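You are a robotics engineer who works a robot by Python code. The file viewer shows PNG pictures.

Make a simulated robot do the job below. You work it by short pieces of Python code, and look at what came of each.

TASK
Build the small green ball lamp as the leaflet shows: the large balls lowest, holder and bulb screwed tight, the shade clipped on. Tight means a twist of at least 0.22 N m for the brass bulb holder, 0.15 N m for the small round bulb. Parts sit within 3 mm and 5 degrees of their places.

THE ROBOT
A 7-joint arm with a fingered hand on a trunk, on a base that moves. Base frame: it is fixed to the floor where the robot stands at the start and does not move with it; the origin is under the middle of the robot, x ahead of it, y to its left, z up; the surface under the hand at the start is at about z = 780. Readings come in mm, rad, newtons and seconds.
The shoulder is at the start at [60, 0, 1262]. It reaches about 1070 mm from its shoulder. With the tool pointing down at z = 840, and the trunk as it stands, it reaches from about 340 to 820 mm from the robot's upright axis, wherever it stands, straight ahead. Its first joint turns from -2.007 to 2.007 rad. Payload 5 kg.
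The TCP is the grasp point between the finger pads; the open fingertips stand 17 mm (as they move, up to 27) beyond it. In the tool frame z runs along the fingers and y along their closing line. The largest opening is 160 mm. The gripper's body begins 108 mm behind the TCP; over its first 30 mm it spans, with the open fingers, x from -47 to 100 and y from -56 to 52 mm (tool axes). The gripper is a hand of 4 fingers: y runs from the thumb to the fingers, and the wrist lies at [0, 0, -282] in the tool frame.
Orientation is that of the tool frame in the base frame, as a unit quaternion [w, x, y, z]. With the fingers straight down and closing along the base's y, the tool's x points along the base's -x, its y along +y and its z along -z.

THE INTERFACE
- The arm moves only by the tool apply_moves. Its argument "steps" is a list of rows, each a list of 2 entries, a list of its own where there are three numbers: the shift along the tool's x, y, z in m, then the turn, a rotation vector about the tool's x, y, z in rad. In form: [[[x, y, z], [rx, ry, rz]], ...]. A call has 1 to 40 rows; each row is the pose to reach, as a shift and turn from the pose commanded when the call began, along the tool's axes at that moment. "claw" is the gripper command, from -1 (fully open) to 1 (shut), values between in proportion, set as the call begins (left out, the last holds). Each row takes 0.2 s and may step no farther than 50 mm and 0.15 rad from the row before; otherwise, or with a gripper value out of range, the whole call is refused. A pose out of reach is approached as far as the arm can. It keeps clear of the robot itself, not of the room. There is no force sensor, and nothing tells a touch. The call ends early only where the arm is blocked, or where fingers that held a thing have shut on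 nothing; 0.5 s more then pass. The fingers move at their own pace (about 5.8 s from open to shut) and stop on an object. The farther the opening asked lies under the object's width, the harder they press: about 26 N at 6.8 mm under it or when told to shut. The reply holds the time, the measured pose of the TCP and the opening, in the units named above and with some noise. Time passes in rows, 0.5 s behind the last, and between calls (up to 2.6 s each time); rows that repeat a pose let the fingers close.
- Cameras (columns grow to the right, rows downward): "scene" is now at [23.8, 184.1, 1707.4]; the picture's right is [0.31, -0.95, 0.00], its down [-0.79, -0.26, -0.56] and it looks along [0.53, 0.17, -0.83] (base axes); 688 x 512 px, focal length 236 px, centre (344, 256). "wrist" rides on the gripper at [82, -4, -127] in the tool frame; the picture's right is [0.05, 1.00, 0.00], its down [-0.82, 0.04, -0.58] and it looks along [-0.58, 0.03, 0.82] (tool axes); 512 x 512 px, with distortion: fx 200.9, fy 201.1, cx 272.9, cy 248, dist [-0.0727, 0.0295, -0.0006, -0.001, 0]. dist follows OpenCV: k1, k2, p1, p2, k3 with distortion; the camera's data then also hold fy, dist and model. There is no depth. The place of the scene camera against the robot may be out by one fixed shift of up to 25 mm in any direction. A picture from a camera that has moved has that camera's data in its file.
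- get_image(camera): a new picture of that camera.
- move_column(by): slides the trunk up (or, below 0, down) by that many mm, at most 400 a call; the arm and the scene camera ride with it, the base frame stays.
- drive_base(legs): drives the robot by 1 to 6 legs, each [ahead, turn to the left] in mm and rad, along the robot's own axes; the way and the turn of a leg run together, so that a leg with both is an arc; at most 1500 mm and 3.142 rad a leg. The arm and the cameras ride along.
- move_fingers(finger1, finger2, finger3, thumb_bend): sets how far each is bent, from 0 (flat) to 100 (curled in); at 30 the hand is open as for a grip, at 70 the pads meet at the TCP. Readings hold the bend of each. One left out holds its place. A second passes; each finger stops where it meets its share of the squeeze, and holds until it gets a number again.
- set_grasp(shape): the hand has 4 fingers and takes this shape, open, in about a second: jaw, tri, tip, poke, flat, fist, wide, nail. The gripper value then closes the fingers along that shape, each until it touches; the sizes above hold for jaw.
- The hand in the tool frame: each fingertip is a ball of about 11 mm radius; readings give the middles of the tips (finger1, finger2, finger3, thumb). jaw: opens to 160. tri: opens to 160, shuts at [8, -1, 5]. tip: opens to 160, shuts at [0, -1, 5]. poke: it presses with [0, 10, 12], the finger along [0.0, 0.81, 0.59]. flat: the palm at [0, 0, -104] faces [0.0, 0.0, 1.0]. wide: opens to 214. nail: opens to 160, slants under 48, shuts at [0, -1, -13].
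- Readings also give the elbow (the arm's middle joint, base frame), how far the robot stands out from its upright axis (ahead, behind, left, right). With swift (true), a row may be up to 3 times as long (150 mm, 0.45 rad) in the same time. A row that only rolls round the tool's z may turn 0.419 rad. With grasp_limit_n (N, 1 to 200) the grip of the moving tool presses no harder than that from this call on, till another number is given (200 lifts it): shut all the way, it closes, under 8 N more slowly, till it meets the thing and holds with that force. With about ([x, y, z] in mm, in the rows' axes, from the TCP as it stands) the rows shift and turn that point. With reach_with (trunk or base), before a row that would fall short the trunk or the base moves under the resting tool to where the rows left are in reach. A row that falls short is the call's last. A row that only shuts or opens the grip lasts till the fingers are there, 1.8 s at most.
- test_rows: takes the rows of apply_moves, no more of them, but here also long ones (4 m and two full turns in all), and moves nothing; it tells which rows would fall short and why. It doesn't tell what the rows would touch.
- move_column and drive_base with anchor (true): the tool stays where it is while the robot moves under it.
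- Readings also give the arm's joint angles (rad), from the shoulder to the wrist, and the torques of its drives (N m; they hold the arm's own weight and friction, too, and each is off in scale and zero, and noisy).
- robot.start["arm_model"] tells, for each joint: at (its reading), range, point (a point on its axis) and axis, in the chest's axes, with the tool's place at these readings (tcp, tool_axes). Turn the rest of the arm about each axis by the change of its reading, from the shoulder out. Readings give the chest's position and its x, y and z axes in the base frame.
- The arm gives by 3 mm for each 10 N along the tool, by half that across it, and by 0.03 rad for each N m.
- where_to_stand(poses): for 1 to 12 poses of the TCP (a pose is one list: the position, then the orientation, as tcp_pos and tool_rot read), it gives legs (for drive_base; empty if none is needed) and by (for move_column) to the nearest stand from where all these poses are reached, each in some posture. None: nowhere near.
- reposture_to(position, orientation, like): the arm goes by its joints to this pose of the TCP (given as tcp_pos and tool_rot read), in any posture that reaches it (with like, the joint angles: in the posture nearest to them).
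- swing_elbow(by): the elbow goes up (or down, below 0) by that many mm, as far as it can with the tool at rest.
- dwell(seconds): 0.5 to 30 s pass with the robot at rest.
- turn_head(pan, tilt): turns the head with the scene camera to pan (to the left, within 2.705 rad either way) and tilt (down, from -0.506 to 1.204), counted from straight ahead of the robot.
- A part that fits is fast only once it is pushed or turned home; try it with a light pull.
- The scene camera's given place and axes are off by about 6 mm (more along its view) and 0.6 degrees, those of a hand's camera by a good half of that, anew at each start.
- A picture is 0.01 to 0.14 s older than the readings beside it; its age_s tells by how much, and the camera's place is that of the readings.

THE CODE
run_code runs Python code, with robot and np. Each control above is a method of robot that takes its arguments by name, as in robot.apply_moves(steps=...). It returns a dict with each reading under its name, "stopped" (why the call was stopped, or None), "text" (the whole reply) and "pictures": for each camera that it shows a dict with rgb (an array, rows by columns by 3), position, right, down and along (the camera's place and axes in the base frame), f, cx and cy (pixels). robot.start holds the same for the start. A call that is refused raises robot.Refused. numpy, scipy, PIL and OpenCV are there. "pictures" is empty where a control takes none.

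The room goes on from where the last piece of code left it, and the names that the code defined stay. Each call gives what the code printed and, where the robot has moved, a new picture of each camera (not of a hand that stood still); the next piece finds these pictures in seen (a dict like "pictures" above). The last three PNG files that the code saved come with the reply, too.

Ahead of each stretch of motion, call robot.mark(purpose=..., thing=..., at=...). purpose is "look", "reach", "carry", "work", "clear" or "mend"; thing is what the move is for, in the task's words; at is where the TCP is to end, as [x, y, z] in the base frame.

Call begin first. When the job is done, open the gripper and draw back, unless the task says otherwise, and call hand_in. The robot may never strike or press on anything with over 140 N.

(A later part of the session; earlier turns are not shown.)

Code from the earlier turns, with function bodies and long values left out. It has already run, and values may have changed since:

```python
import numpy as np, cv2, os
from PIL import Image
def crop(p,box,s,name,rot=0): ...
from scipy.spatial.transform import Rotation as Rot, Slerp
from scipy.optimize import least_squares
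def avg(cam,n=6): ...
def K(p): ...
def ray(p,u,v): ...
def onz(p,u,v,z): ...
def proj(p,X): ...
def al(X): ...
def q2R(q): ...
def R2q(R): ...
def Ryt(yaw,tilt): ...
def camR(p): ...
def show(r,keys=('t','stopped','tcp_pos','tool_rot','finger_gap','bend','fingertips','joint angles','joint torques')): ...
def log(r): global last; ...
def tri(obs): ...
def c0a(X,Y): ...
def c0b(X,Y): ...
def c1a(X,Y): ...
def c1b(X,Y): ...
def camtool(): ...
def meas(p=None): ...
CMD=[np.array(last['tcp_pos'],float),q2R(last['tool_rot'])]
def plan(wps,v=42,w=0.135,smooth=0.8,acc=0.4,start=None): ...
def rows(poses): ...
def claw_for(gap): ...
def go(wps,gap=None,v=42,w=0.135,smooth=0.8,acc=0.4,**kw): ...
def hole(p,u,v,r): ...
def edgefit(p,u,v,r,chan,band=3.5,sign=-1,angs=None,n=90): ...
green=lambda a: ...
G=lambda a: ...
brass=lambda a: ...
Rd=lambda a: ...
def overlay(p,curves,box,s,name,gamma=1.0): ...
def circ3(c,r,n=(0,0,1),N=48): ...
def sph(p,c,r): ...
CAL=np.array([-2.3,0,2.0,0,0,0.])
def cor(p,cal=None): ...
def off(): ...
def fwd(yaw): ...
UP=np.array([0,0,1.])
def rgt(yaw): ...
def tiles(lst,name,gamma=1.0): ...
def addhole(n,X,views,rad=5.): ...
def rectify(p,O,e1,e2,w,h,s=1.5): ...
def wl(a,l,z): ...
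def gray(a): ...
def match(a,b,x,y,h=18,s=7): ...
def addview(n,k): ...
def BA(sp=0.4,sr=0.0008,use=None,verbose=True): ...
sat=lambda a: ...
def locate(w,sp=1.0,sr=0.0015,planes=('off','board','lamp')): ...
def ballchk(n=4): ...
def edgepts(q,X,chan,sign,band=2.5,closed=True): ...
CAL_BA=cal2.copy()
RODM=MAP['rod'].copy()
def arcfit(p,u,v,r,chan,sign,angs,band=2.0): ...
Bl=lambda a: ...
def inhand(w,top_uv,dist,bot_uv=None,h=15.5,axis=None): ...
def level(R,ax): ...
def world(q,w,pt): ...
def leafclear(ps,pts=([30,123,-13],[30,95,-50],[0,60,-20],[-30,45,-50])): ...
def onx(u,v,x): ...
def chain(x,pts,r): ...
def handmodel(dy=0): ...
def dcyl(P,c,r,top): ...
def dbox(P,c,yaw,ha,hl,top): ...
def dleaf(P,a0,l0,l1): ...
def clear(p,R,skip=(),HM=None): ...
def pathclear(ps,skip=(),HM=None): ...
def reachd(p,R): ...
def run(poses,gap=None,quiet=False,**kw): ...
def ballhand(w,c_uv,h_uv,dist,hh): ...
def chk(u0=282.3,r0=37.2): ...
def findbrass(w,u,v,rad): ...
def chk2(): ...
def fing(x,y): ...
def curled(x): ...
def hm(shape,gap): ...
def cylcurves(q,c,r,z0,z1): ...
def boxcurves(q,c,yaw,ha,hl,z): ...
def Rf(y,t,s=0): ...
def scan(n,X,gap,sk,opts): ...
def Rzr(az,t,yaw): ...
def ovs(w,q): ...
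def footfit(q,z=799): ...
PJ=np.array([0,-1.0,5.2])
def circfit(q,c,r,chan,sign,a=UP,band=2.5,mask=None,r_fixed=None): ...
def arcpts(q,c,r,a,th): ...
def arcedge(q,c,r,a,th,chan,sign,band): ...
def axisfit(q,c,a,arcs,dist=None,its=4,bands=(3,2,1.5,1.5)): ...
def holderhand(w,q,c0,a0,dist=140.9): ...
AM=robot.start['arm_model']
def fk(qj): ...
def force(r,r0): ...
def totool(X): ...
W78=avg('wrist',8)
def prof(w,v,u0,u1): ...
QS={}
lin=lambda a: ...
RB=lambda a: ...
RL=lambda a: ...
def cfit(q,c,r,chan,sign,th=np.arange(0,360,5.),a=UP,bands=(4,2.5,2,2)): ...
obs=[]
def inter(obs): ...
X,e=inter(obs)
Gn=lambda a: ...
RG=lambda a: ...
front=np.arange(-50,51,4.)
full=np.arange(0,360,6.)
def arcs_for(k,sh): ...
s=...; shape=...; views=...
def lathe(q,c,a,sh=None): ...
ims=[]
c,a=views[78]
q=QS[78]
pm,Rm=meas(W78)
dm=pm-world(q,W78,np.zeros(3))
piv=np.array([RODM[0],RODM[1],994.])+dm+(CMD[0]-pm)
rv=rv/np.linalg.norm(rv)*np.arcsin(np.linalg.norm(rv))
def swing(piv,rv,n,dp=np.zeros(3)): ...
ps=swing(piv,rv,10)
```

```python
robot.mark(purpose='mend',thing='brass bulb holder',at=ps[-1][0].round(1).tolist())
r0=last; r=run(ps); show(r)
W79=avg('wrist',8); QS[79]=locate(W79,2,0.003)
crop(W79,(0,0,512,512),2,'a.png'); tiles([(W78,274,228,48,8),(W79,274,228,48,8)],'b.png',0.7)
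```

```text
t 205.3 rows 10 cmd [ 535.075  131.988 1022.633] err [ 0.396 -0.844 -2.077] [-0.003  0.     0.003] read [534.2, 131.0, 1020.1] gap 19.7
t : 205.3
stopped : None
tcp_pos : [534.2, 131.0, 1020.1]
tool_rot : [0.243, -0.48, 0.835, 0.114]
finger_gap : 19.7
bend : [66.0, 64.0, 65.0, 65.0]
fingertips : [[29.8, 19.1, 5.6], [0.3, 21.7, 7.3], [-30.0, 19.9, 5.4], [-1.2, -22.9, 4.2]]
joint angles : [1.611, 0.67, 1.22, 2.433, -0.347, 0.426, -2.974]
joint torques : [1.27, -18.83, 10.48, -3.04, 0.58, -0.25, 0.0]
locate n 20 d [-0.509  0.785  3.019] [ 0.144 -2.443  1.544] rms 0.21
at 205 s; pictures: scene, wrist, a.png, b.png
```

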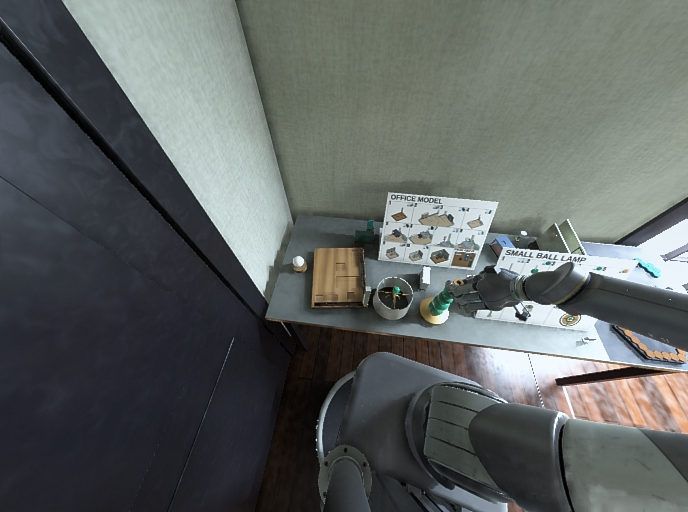

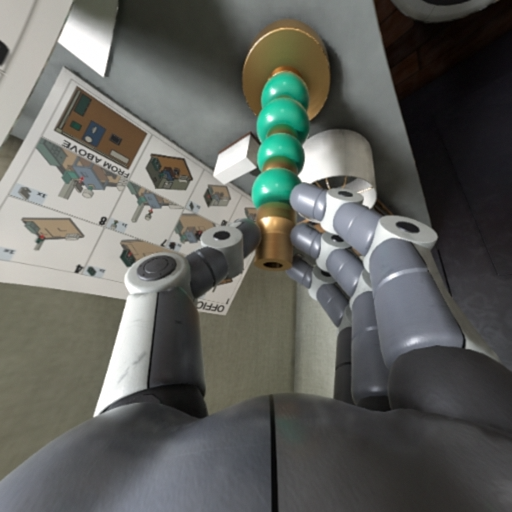

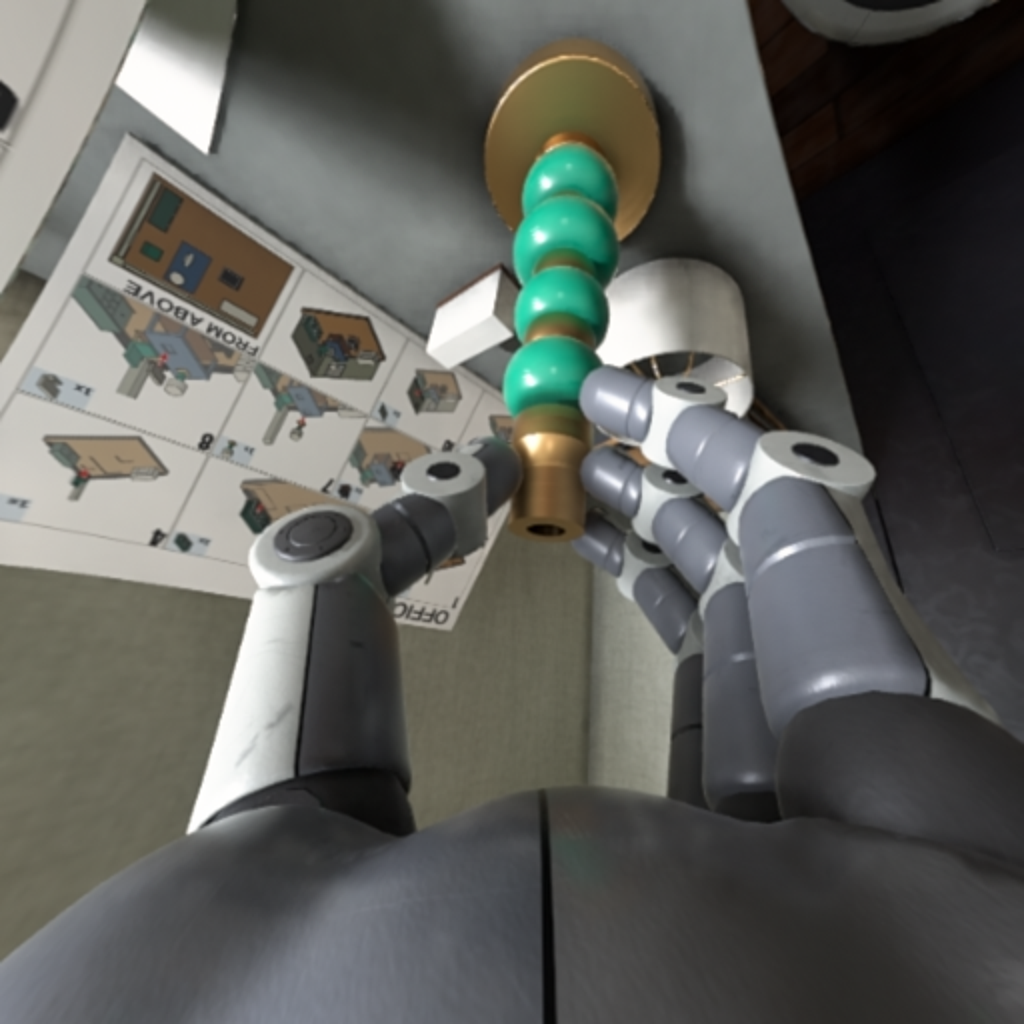

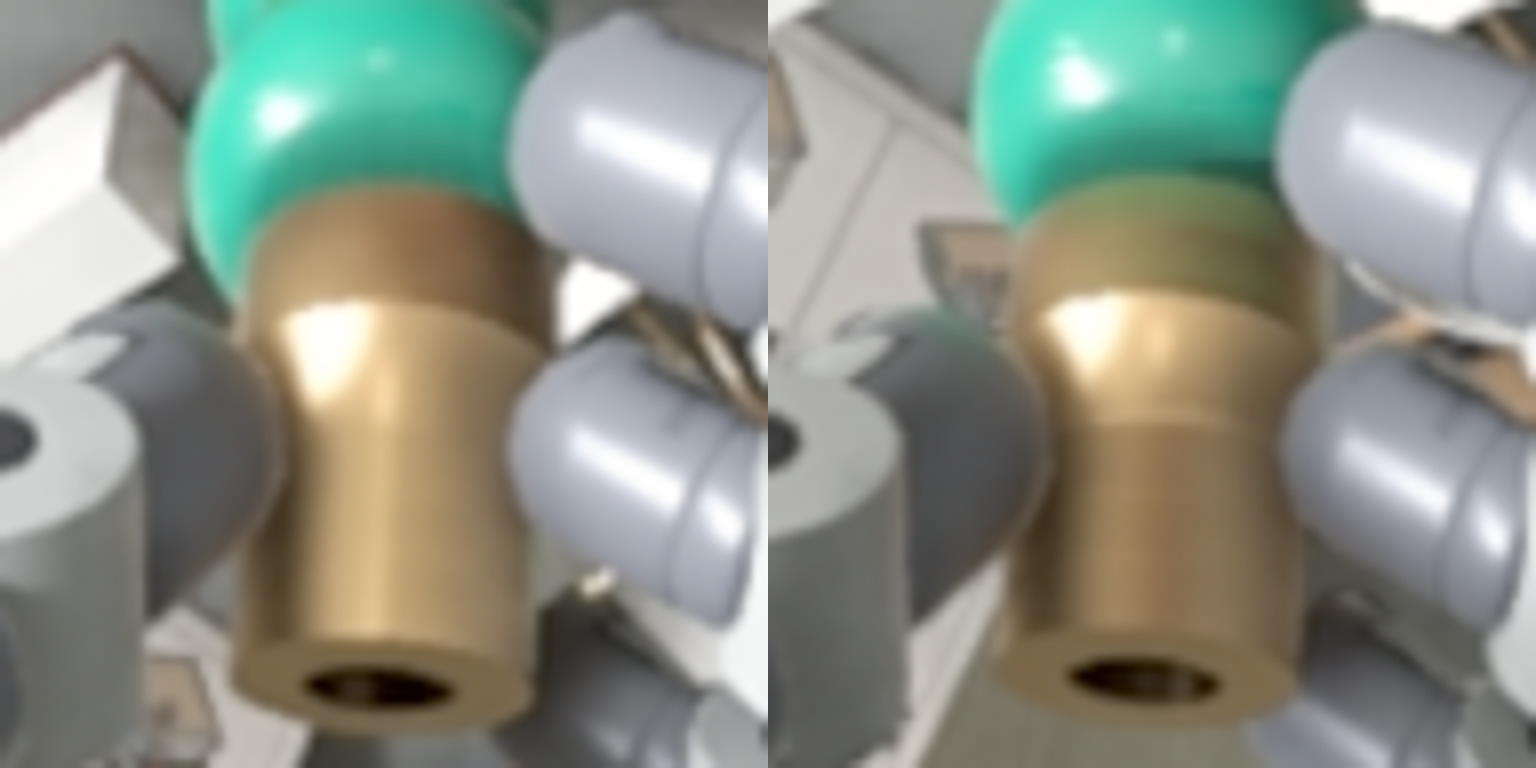

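```python
def hfit(q,c,a,A,bands=(3,2,1.5,1.5)):
    return axisfit(q,c,a,A,None,4,bands)
q=QS[79]; c0=q['position']+156*ray(q,273,264.5)
for sh in (shape,dict(shape,rf=16.6,zf=33.6,rb=16.2,zb=47.5)):
    c,a,D,sd=hfit(q,c0,UP,arcs_for(78,sh)); print(c-RODM,a,D,sd,'bottom',c-sh['zb']*a-RODM)
print(footfit(q))
cb=np.array([RODM[0],RODM[1],967]); u,v=proj(q,cb)[0]; D=np.linalg.norm(cb-q['position'])
x,sd,_=edgefit(q,u,v,23*201/D,green,2.5,-1,angs=np.r_[150:330:3.]); print((u,v),x,sd,'r mm',x[2]*D/201)
overlay(q,lathe(q,c,a,sh)+[proj(q,circ3(RODM,3.8,N=16)),sph(q,cb,23)],(230,150,320,280),8,'a.png',0.7)
S79=avg('scene',10); u,v=proj(S79,RODM)[0]; crop(S79,(int(u)-35,int(v)-30,int(u)+35,int(v)+40),14,'c.png')
```

```text
[ 1.117  1.372 38.04 ] [-0.007  0.001  1.   ] 155.15336484013224 0.16671361314498498 bottom [  1.469   1.334 -10.541]
[ 1.202  1.518 37.986] [-0.008  0.     1.   ] 155.33063698163193 0.16898531838267056 bottom [ 1.575  1.501 -9.513]
(array([ 0.036, -0.154, 56.449]), np.int64(96))
(np.float64(278.3310964037763), np.float64(188.61589621490984)) [277.09  193.402  25.508] 0.15423976090821578 r mm 24.07747635531551
at 205 s; pictures: a.png, c.png
```

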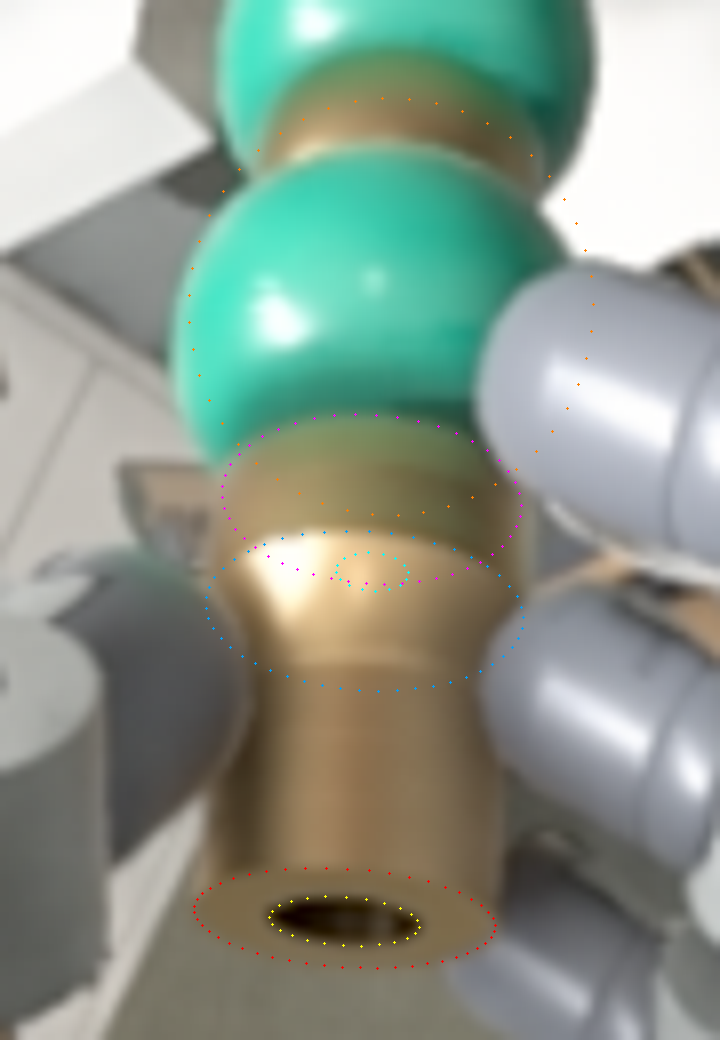

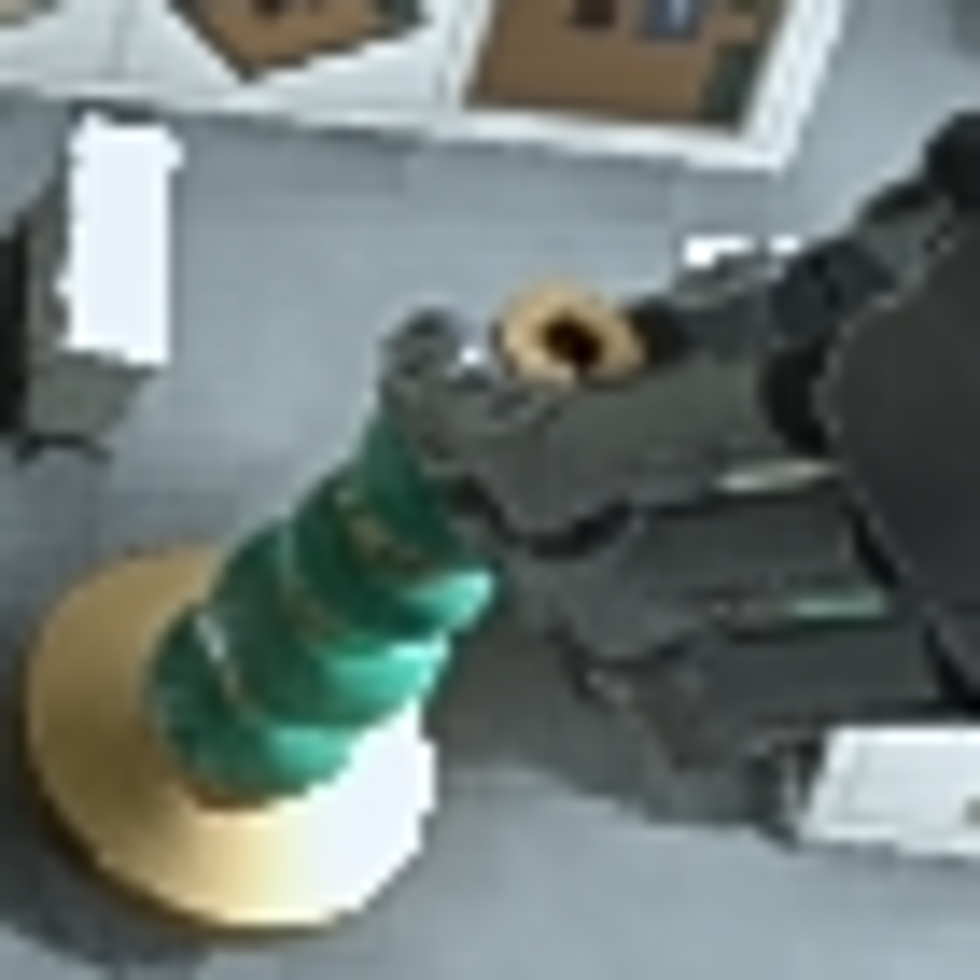

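```python
ims=[];obs=[]
for k in (69,75,76,79):
    q=QS[k]; cb=np.array([RODM[0],RODM[1],970.]); u,v=proj(q,cb)[0]; D=np.linalg.norm(cb-q['position'])
    angs={69:np.r_[-30:210:3.],75:np.r_[-30:210:3.],76:np.r_[150:215:3.,-45:-20:3.],79:np.r_[150:330:3.]}[k]
    x,sd,pts=edgefit(q,u,v,23*201/D,green,2.5,-1,angs=angs)
    dd=np.array([ray(q,*p) for p in pts]); s=least_squares(lambda y:np.arccos(dd@ray(q,y[0],y[1]))*D-y[2],[x[0],x[1],23],loss='soft_l1',f_scale=0.3)
    print(k,s.x,s.fun.std()); obs.append((q['position'],ray(q,*s.x[:2])))
    u,v=int(u),int(v)
    if k in (69,75):
        overlay(q,[proj(q,circ3(RODM,3.8,N=16)),proj(q,circ3(RODM-[0,0,14.5],6,N=16))],(u-26,v-22,u+26,v+30),14,'a.png',0.8); ims.append(np.array(Image.open('a.png')))
print(inter(obs))
Image.fromarray(np.hstack(ims)).save('a.png')
crop(W79,(230,10,340,280),5,'b.png',180)
```

```text
69 [281.721 204.237  23.091] 0.5754153088347934
75 [269.088 174.726  22.182] 0.31300730310991337
76 [271.762 192.076  22.859] 0.20508746657203772
79 [276.925 194.432  22.865] 0.15215215722015177
(array([540.282, 140.279, 974.287]), [np.float64(0.52), np.float64(0.91), np.float64(0.37), np.float64(0.07)])
at 205 s; pictures: a.png, b.png
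```

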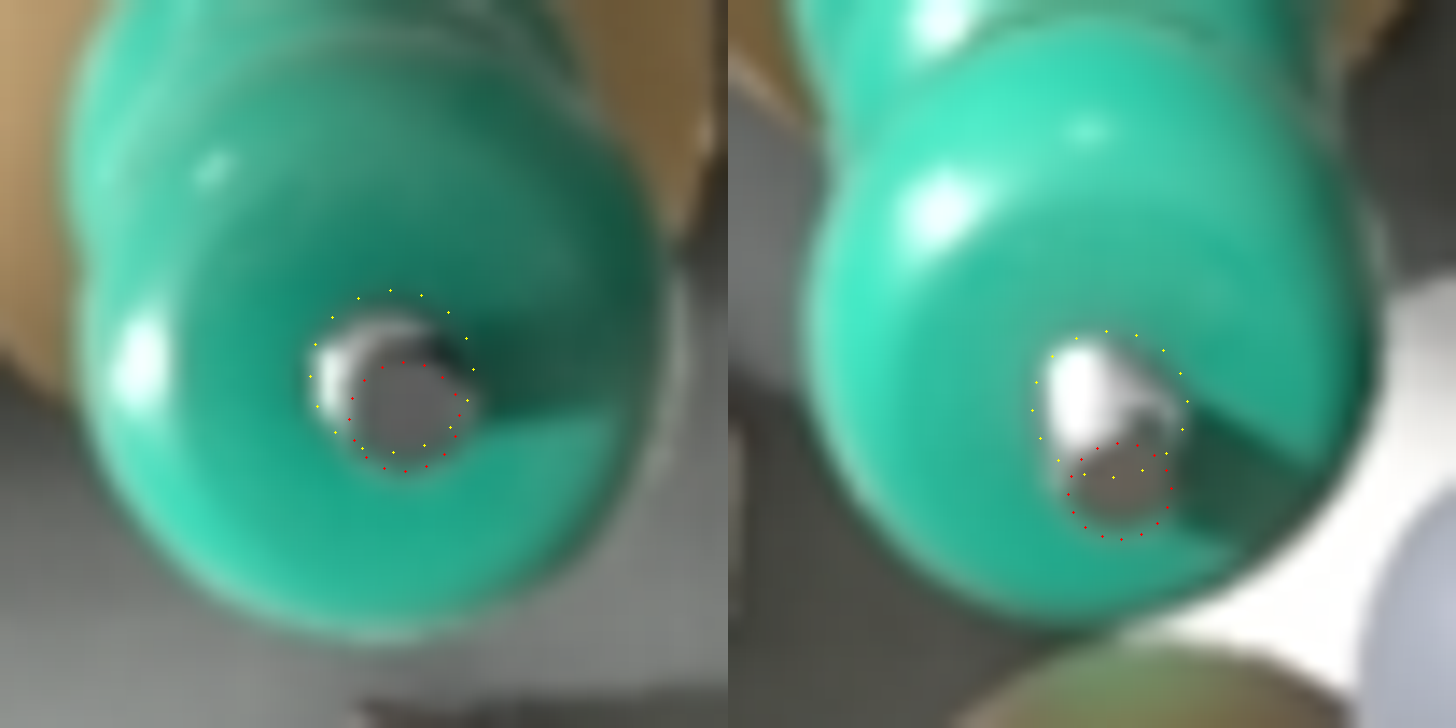

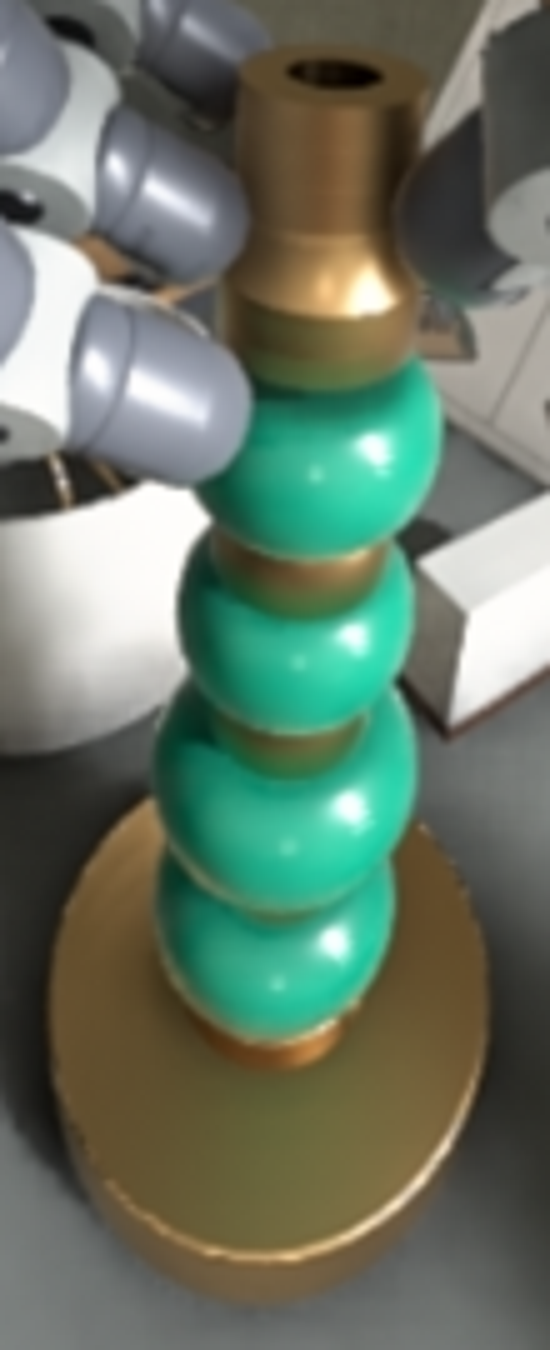

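```python
print(W79['r'].keys()); 
Rv=Ryt(242,0); pv=np.array([539.8,140.3,1033.])
ps=[(CMD[0].copy(),CMD[1])]*4+plan([(pv,Rv)],v=10,w=0.09)
t=robot.test_rows(steps=rows(ps)); print(t.keys(),t['text'],pathclear(ps,('rod',),hm('jaw',48)))
robot.mark(purpose='reach',thing='brass bulb holder',at=pv.tolist())
r=run(ps,gap=48); show(r)
W80=avg('wrist',8); QS[80]=q=locate(W80,2,0.003)
print('tcp-rod',world(q,W80,np.zeros(3))-RODM)
c=RODM+[0,0,38.5]
overlay(q,lathe(q,c,UP),(220,170,330,280),9,'a.png',0.7)
```

```text
dict_keys(['stopped', 'text', 'taken', 'pictures'])
dict_keys(['stopped', 'text', 'every row is in reach', 'fingertips at the last pose, as now bent (base frame)', 'pictures']) every row is in reach
fingertips at the last pose, as now bent (base frame): [[508.0, 122.0, 1025.0], [519.0, 149.0, 1024.0], [535.0, 175.0, 1025.0], [559.0, 128.0, 1027.0]] [(10, 'stack'), (10, 'stack'), (10, 'stack'), (10, 'stack'), (11, 'stack'), (14, 'stack'), (17, 'stack'), (20, 'stack'), (24, 'stack'), (27, 'stack'), (28, 'stack'), (29, 'stack')]
t 209.0 rows 12 cmd [ 539.8  140.3 1033. ] err [-0.364 -1.92  -2.07 ] [-0.    -0.002 -0.003] read [539.7, 137.9, 1032.4] gap 48.1
t : 209.0
stopped : None
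tcp_pos : [539.7, 137.9, 1032.4]
tool_rot : [0.0, -0.514, 0.858, 0.0]
finger_gap : 48.1
bend : [58.0, 58.0, 58.0, 58.0]
fingertips : [[30.2, 33.7, 6.0], [0.1, 34.3, 5.6], [-30.0, 33.5, 6.6], [-0.8, -37.4, 3.9]]
joint angles : [1.019, 0.414, 1.007, 2.272, -0.761, 0.831, -2.463]
joint torques : [0.92, -19.42, 6.6, -4.96, -0.11, 0.07, 0.06]
locate n 13 d [-0.629  1.481  0.997] [-0.258 -0.686  1.317] rms 0.11
tcp-rod [-1.067 -1.408 30.572]
at 209 s; pictures: scene, wrist, a.png
```

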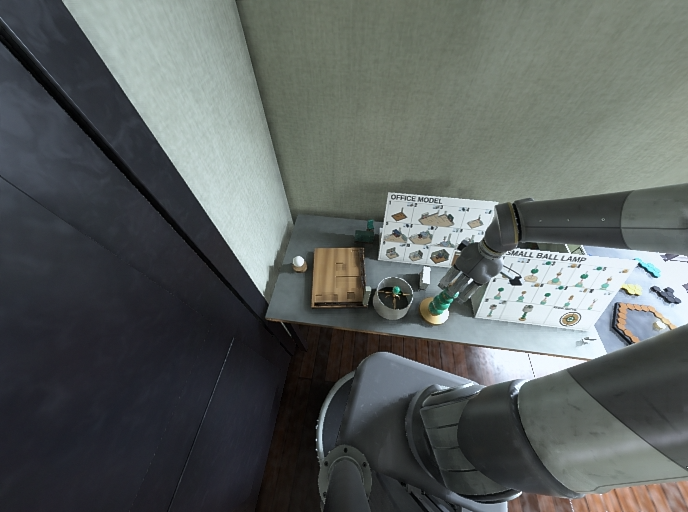

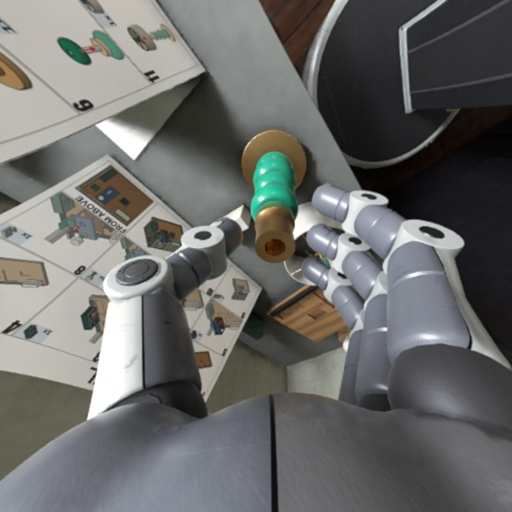

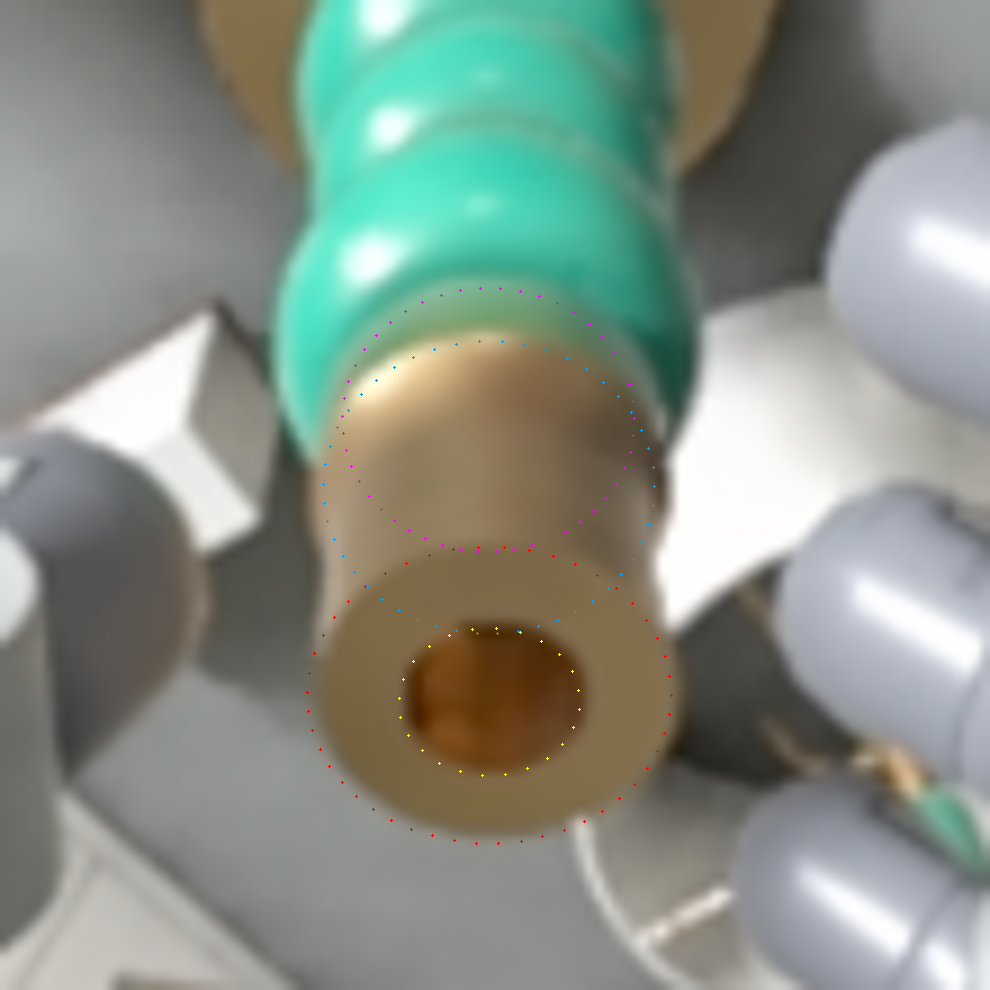

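```python
def htop(w,q=None,z0=1039,show_=True):
    q=q or locate(w,2,0.003); c=np.r_[RODM[:2],z0]
    ci,ri,sd=cfit(q,c,7.1,Bl,1,bands=(3,2,2,2)); d=ci-q['position']; d/=np.linalg.norm(d)
    h=d[:2]/np.linalg.norm(d[:2]); t=((RODM[:2]-q['position'][:2])@h)/(d[:2]@h); X=q['position']+t*d
    print('holder top z',X[2].round(2),'side',(X-RODM)[:2].round(2),'ri',round(ri,2),'px',proj(q,ci)[0].round(2),'sd',round(sd,2),'tcp-rod',(world(q,w,np.zeros(3))-RODM).round(2)); return q
htop(W80,QS[80])
pv=np.array([540.9,141.8,1033.])
robot.mark(purpose='reach',thing='brass bulb holder',at=pv.tolist())
r=run([(pv,Rv)]*6,claw=1.0,grasp_limit_n=16); show(r)
W81=avg('wrist',8); QS[81]=htop(W81)
tiles([(W80,274,225,48,8),(W81,274,225,48,8)],'b.png',0.7)
```

```text
holder top z 1039.29 side [-0.43  0.2 ] ri 7.4 px [274.54 247.23] sd 0.16 tcp-rod [-1.07 -1.41 30.57]
t 210.7 rows 6 cmd [ 540.9  141.8 1033. ] err [-0.045 -2.66  -2.105] [ 0.001  0.    -0.002] read [541.9, 141.9, 1030.6] gap 18.8
t : 210.7
stopped : None
tcp_pos : [541.9, 141.9, 1030.6]
tool_rot : [0.001, -0.514, 0.858, 0.001]
finger_gap : 18.8
bend : [70.0, 63.0, 68.0, 63.0]
fingertips : [[30.5, 10.9, 6.0], [-0.5, 24.7, 5.5], [-30.2, 14.1, 7.9], [-0.1, -26.8, 4.0]]
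joint angles : [1.012, 0.415, 1.005, 2.269, -0.763, 0.833, -2.457]
joint torques : [1.28, -19.96, 6.93, -4.6, 0.01, -0.05, 0.04]
locate n 13 d [-0.665  2.239  1.657] [ 0.624 -1.607  0.529] rms 0.19
holder top z 1039.92 side [-0.23  0.1 ] ri 7.39 px [275.29 244.79] sd 0.12 tcp-rod [ 0.49  0.19 31.29]
at 211 s; pictures: scene, wrist, b.png
```

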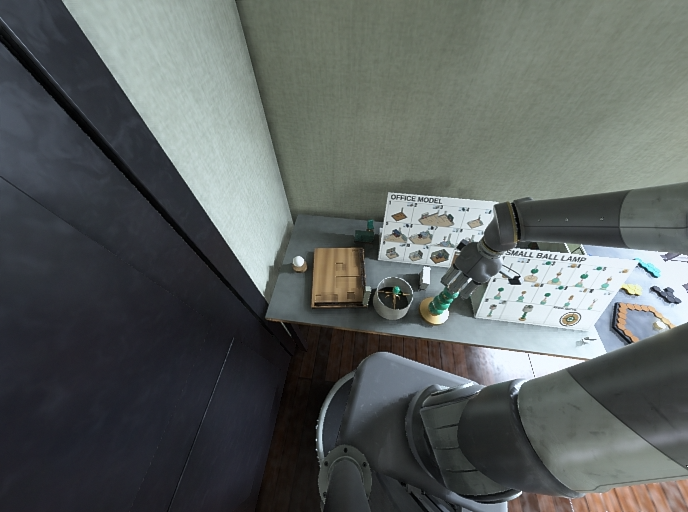

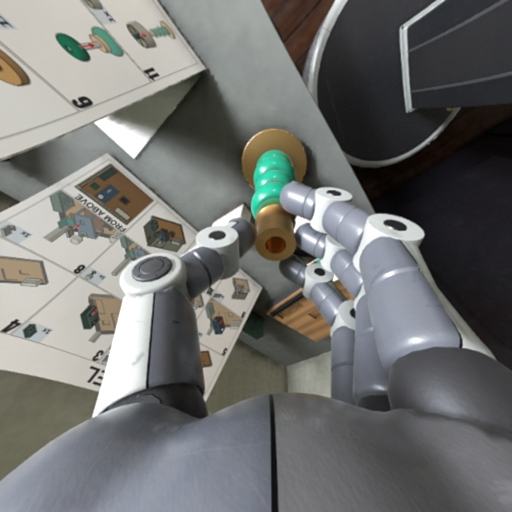

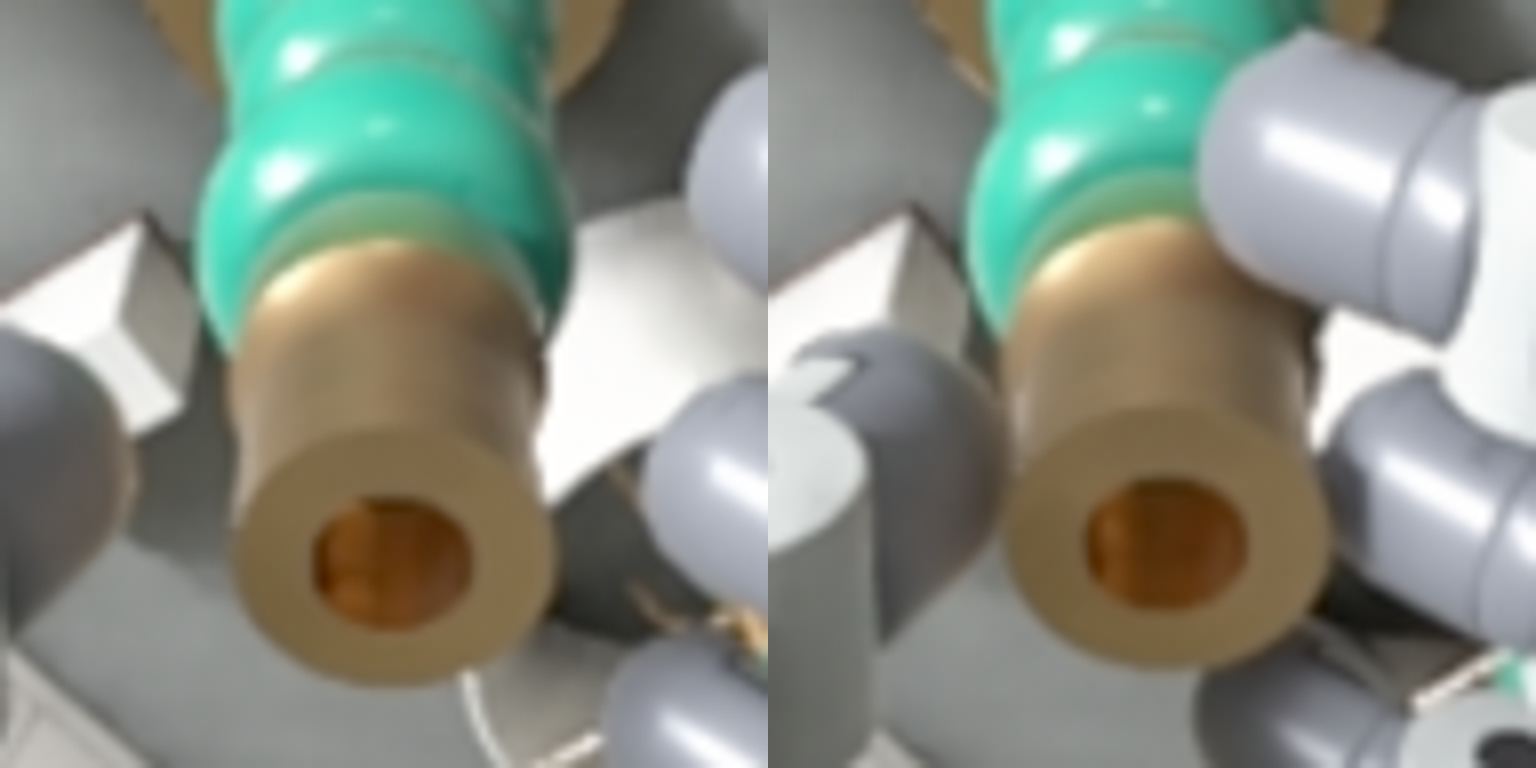

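```python
W82=avg('wrist',8)
def yawof(R): return np.degrees(np.arctan2(R[0,1],-R[1,1]))
def turn(deg,dp=(0,0,0),w=0.25,pre=0,**kw):
    # clockwise from above for deg>0, pure roll about the tool's z
    tot=np.radians(abs(deg)); n=1
    while True:
        sp=np.minimum(1,np.minimum(np.arange(1,n+1),np.arange(n,0,-1))*0.5)
        if sp.sum()*w>=tot: break
        n+=1
    s=np.cumsum(sp)/sp.sum()
    return [(CMD[0].copy(),CMD[1])]*pre+[(CMD[0]+np.array(dp)*t,CMD[1]@Rot.from_rotvec([0,0,np.radians(deg)*t]).as_matrix()) for t in s]
robot.mark(purpose='work',thing='brass bulb holder',at=(pv-[0,0,1.5]).tolist())
r0=last
r=run(turn(70,(0,0,-1.5),w=0.14)); show(r); print(force(r,r0))
W83=avg('wrist',8); QS[83]=htop(W83); print(footfit(QS[83]))
tiles([(W82,274,225,48,8),(W83,274,225,48,8)],'b.png',0.7)
```

```text
t 213.0 rows 10 cmd [ 540.9  141.8 1031.5] err [-2.754 -3.106 -0.734] [ 0.006 -0.001  0.002] read [539.4, 139.5, 1030.5] gap 12.6
t : 213.0
stopped : None
tcp_pos : [539.4, 139.5, 1030.5]
tool_rot : [0.001, 0.069, 0.998, 0.003]
finger_gap : 12.6
bend : [74.0, 63.0, 73.0, 65.0]
fingertips : [[30.1, -0.2, 2.3], [-0.5, 24.7, 5.5], [-29.5, 1.7, 3.2], [0.4, -20.8, 2.9]]
joint angles : [0.796, 0.323, 0.742, 2.272, -0.546, 0.764, -1.403]
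joint torques : [-0.71, -20.55, 6.45, -4.85, 0.53, -0.81, 0.05]
[-2.888 -2.097  4.291 -0.038  0.036  0.024]
locate n 43 d [ 2.53  0.2  -0.66] [-0.852 -0.519  0.594] rms 0.2
holder top z 1039.29 side [0.02 0.75] ri 7.32 px [278.94 245.42] sd 0.07 tcp-rod [ 0.88 -2.45 28.79]
(array([ 1.225,  0.66 , 55.482]), np.int64(90))
at 213 s; pictures: scene, wrist, b.png
```

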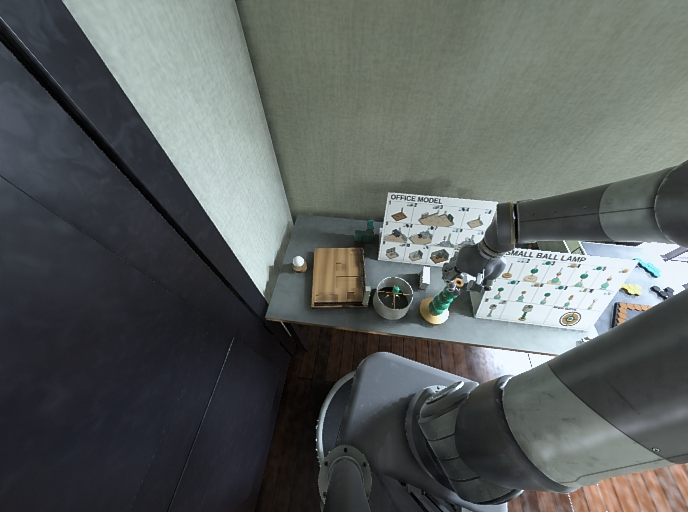

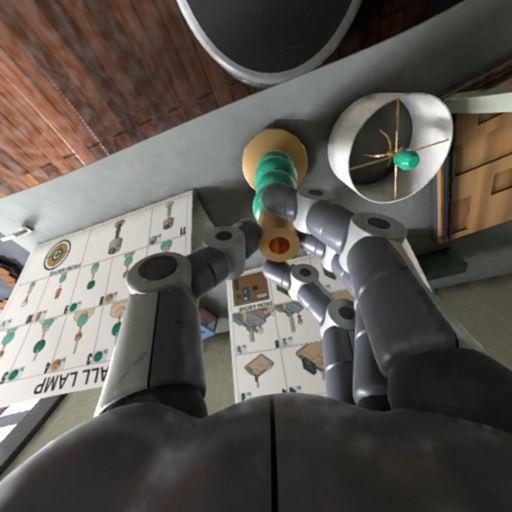

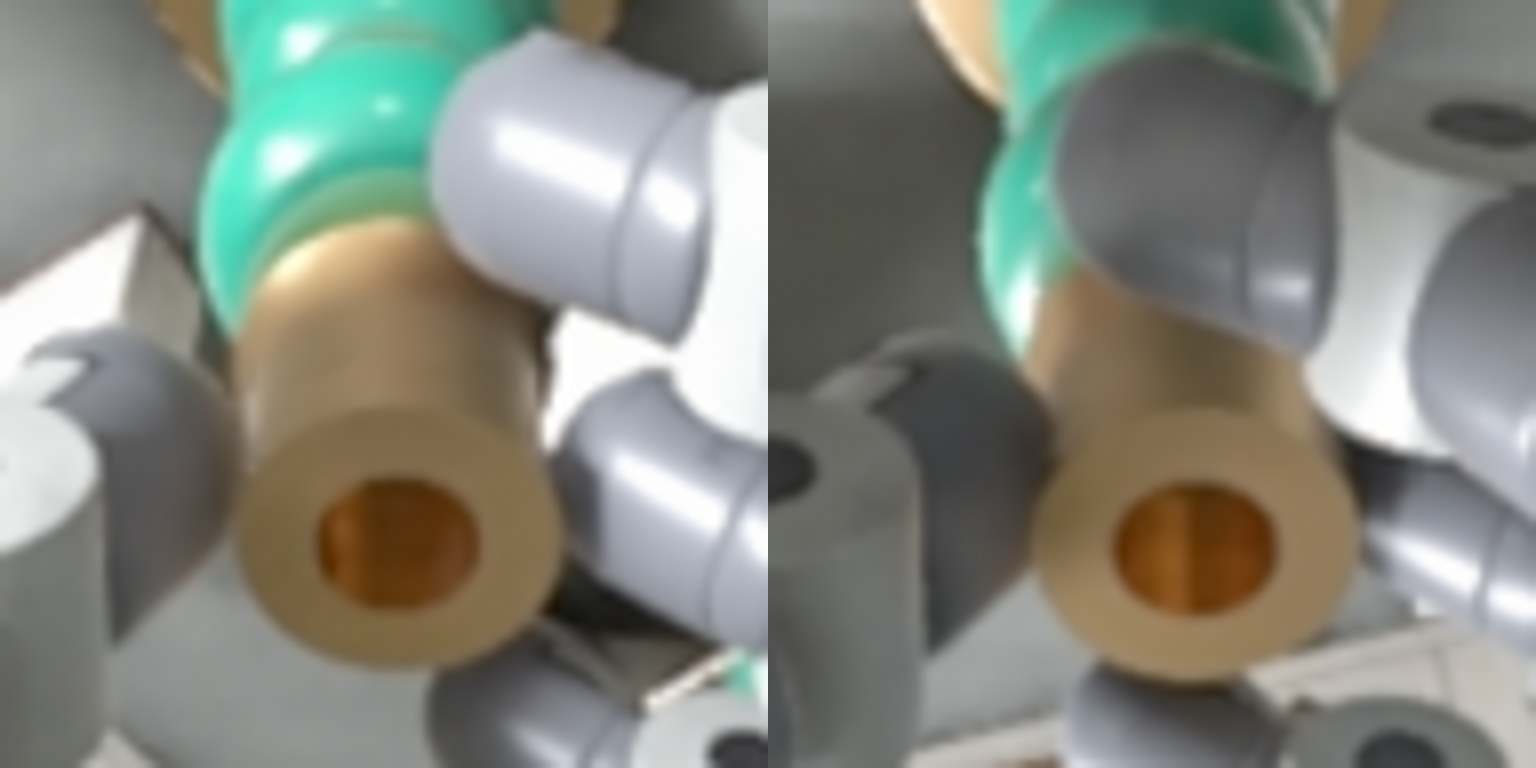

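```python
AXC=np.array([540.6,141.8])   # the rod's axis in command coordinates
def screw(deg,dz,pin,w=0.14,pre=0,axc=None):
    axc=AXC if axc is None else axc
    ps=turn(deg,(0,0,dz),w); out=[]; e0=(CMD[0]+CMD[1]@pin)[:2]-axc
    for i,(p,R) in enumerate(ps):
        p=p.copy(); p[:2]=axc-(R@pin)[:2]+e0*max(0,1-(i+1)/3); out.append((p,R))
    return [(CMD[0].copy(),CMD[1])]*pre+out
pin=np.array([-0.3,2.3,0])
ps=screw(115,-0.6,pin,w=0.15*0.98)
robot.mark(purpose='work',thing='brass bulb holder',at=ps[-1][0].round(1).tolist())
r=run(ps); show(r); print(force(r,r0))
W84=avg('wrist',8); QS[84]=htop(W84); print(footfit(QS[84]))
tiles([(W83,274,225,48,8),(W84,274,225,48,8)],'b.png',0.7)
```

```text
t 216.4 rows 15 cmd [ 538.834  143.304 1030.9  ] err [-1.409 -0.745 -2.186] [ 0.008 -0.002 -0.004] read [536.6, 143.6, 1029.7] gap 12.0
t : 216.4
stopped : None
tcp_pos : [536.6, 143.6, 1029.7]
tool_rot : [-0.003, 0.88, 0.476, 0.002]
finger_gap : 12.0
bend : [74.0, 62.0, 74.0, 65.0]
fingertips : [[29.9, -1.0, 2.5], [-0.1, 25.8, 7.2], [-30.3, 1.1, 2.8], [-0.1, -20.6, 3.0]]
joint angles : [0.412, 0.253, 0.321, 2.281, -0.309, 0.723, 0.424]
joint torques : [3.31, -24.94, 0.22, -5.53, -0.73, -0.86, 0.17]
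[-0.903  9.407 -0.076 -0.116  0.173  0.166]
locate: few points 2
holder top z 1033.6 side [ 1.31 -0.66] ri 7.2 px [280.2  243.07] sd 0.06 tcp-rod [-2.44  1.28 27.35]
(array([ 2.447,  1.805, 55.492]), np.int64(90))
at 216 s; pictures: scene, wrist, b.png
```

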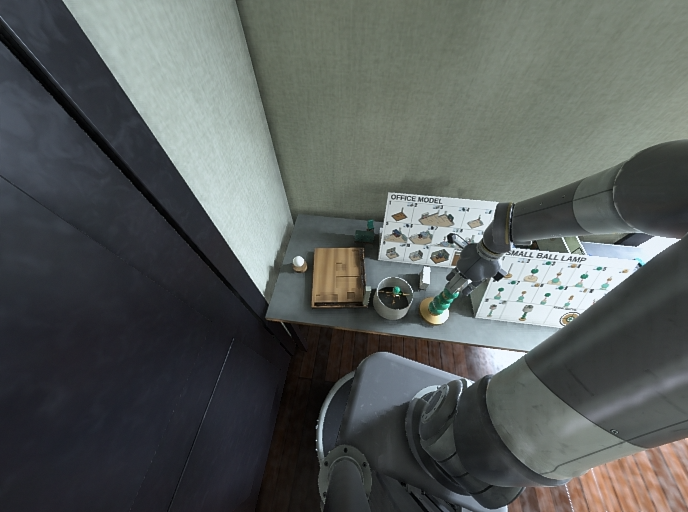

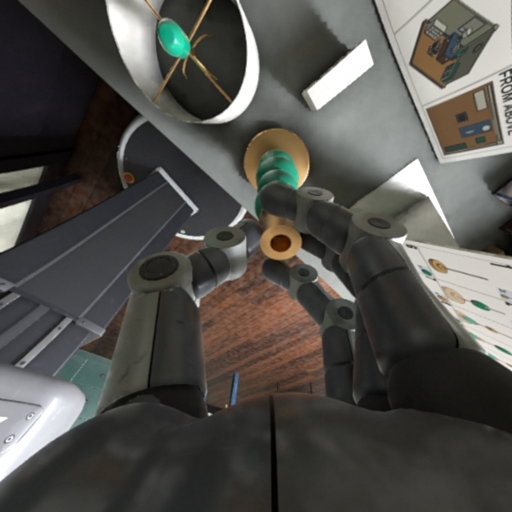

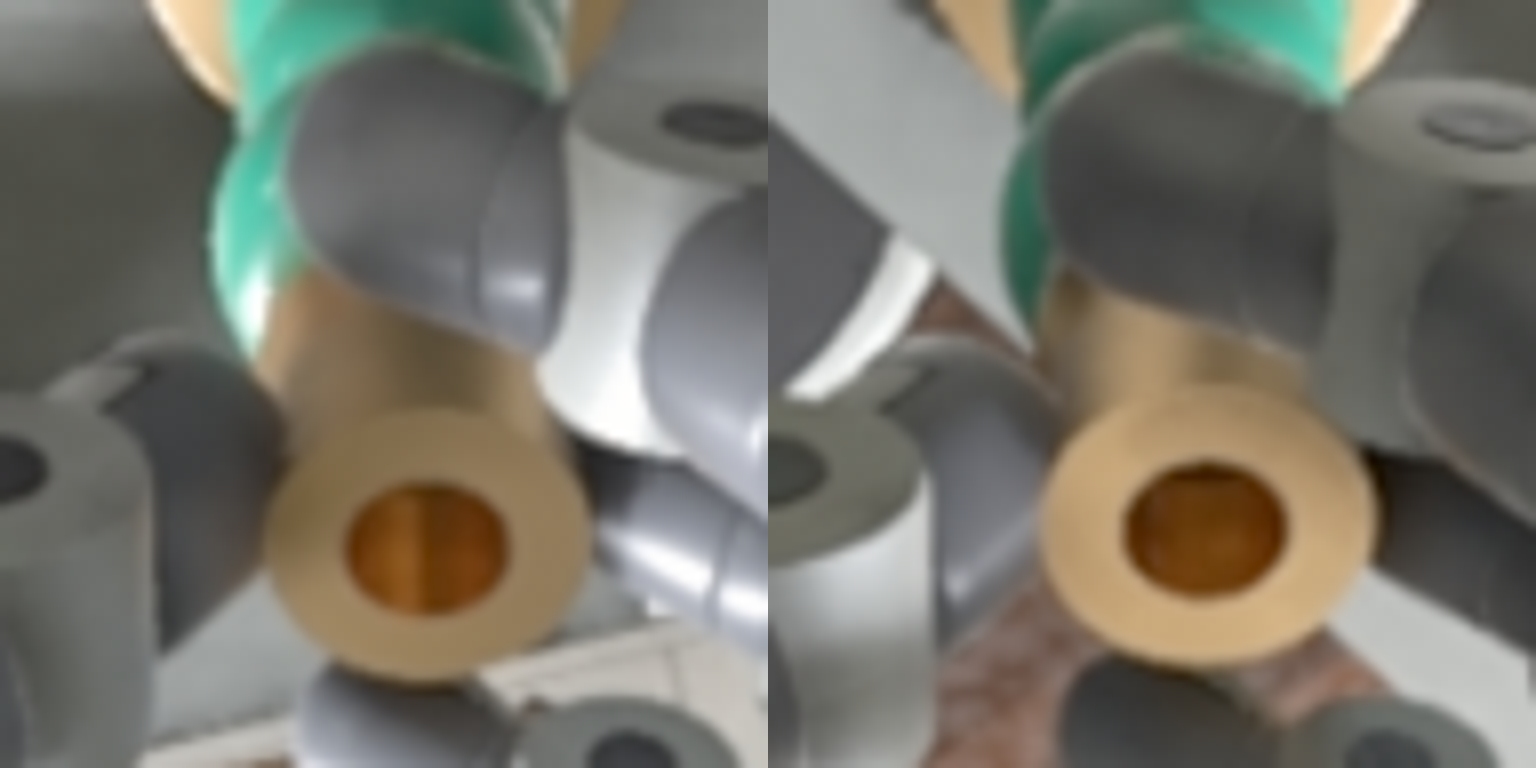

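```python
pin=np.array([1.2,3.4,0]); AXC=np.array([540.8,141.8])
ps=screw(135,-0.4,pin,w=0.147)
t=robot.test_rows(steps=rows(ps)); print(t['text'][:200], pathclear(ps,('rod',),hm('jaw',24))[::4])
robot.mark(purpose='work',thing='brass bulb holder',at=ps[-1][0].round(1).tolist())
r=run(ps); show(r)
W85=avg('wrist',8); QS[85]=htop(W85); print(footfit(QS[85]))
tiles([(W84,274,225,48,8),(W85,274,225,48,8)],'b.png',0.7)
```

```text
every row is in reach
fingertips at the last pose, as now bent (base frame): [[550.0, 113.0, 1026.0], [517.0, 137.0, 1021.0], [535.0, 172.0, 1025.0], [562.0, 147.0, 1025.0]] [(26, 'stack'), (26, 'stack'), (26, 'stack'), (26, 'stack'), (26, 'stack')]
t 220.3 rows 18 cmd [ 543.876  143.681 1030.5  ] err [ 0.068 -0.472 -2.034] [ 0.005 -0.004  0.002] read [543.8, 143.7, 1028.7] gap 10.5
t : 220.3
stopped : None
tcp_pos : [543.8, 143.7, 1028.7]
tool_rot : [-0.003, 0.778, -0.628, 0.0]
finger_gap : 10.5
bend : [74.0, 63.0, 74.0, 65.0]
fingertips : [[29.8, -2.6, 2.4], [1.1, 25.1, 6.7], [-30.7, 0.0, 2.9], [0.1, -20.2, 4.9]]
joint angles : [0.017, 0.257, -0.101, 2.264, -0.133, 0.721, 2.618]
joint torques : [2.46, -23.54, -0.47, -4.12, -0.43, -0.11, 0.02]
locate n 15 d [-1.239  1.556  1.56 ] [-0.631 -0.1    3.071] rms 0.12
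holder top z 1038.84 side [-0.27 -0.09] ri 7.33 px [279.64 243.61] sd 0.18 tcp-rod [ 2.61  3.34 28.61]
(array([-0.094,  0.456, 55.767]), np.int64(89))
at 220 s; pictures: scene, wrist, b.png
```

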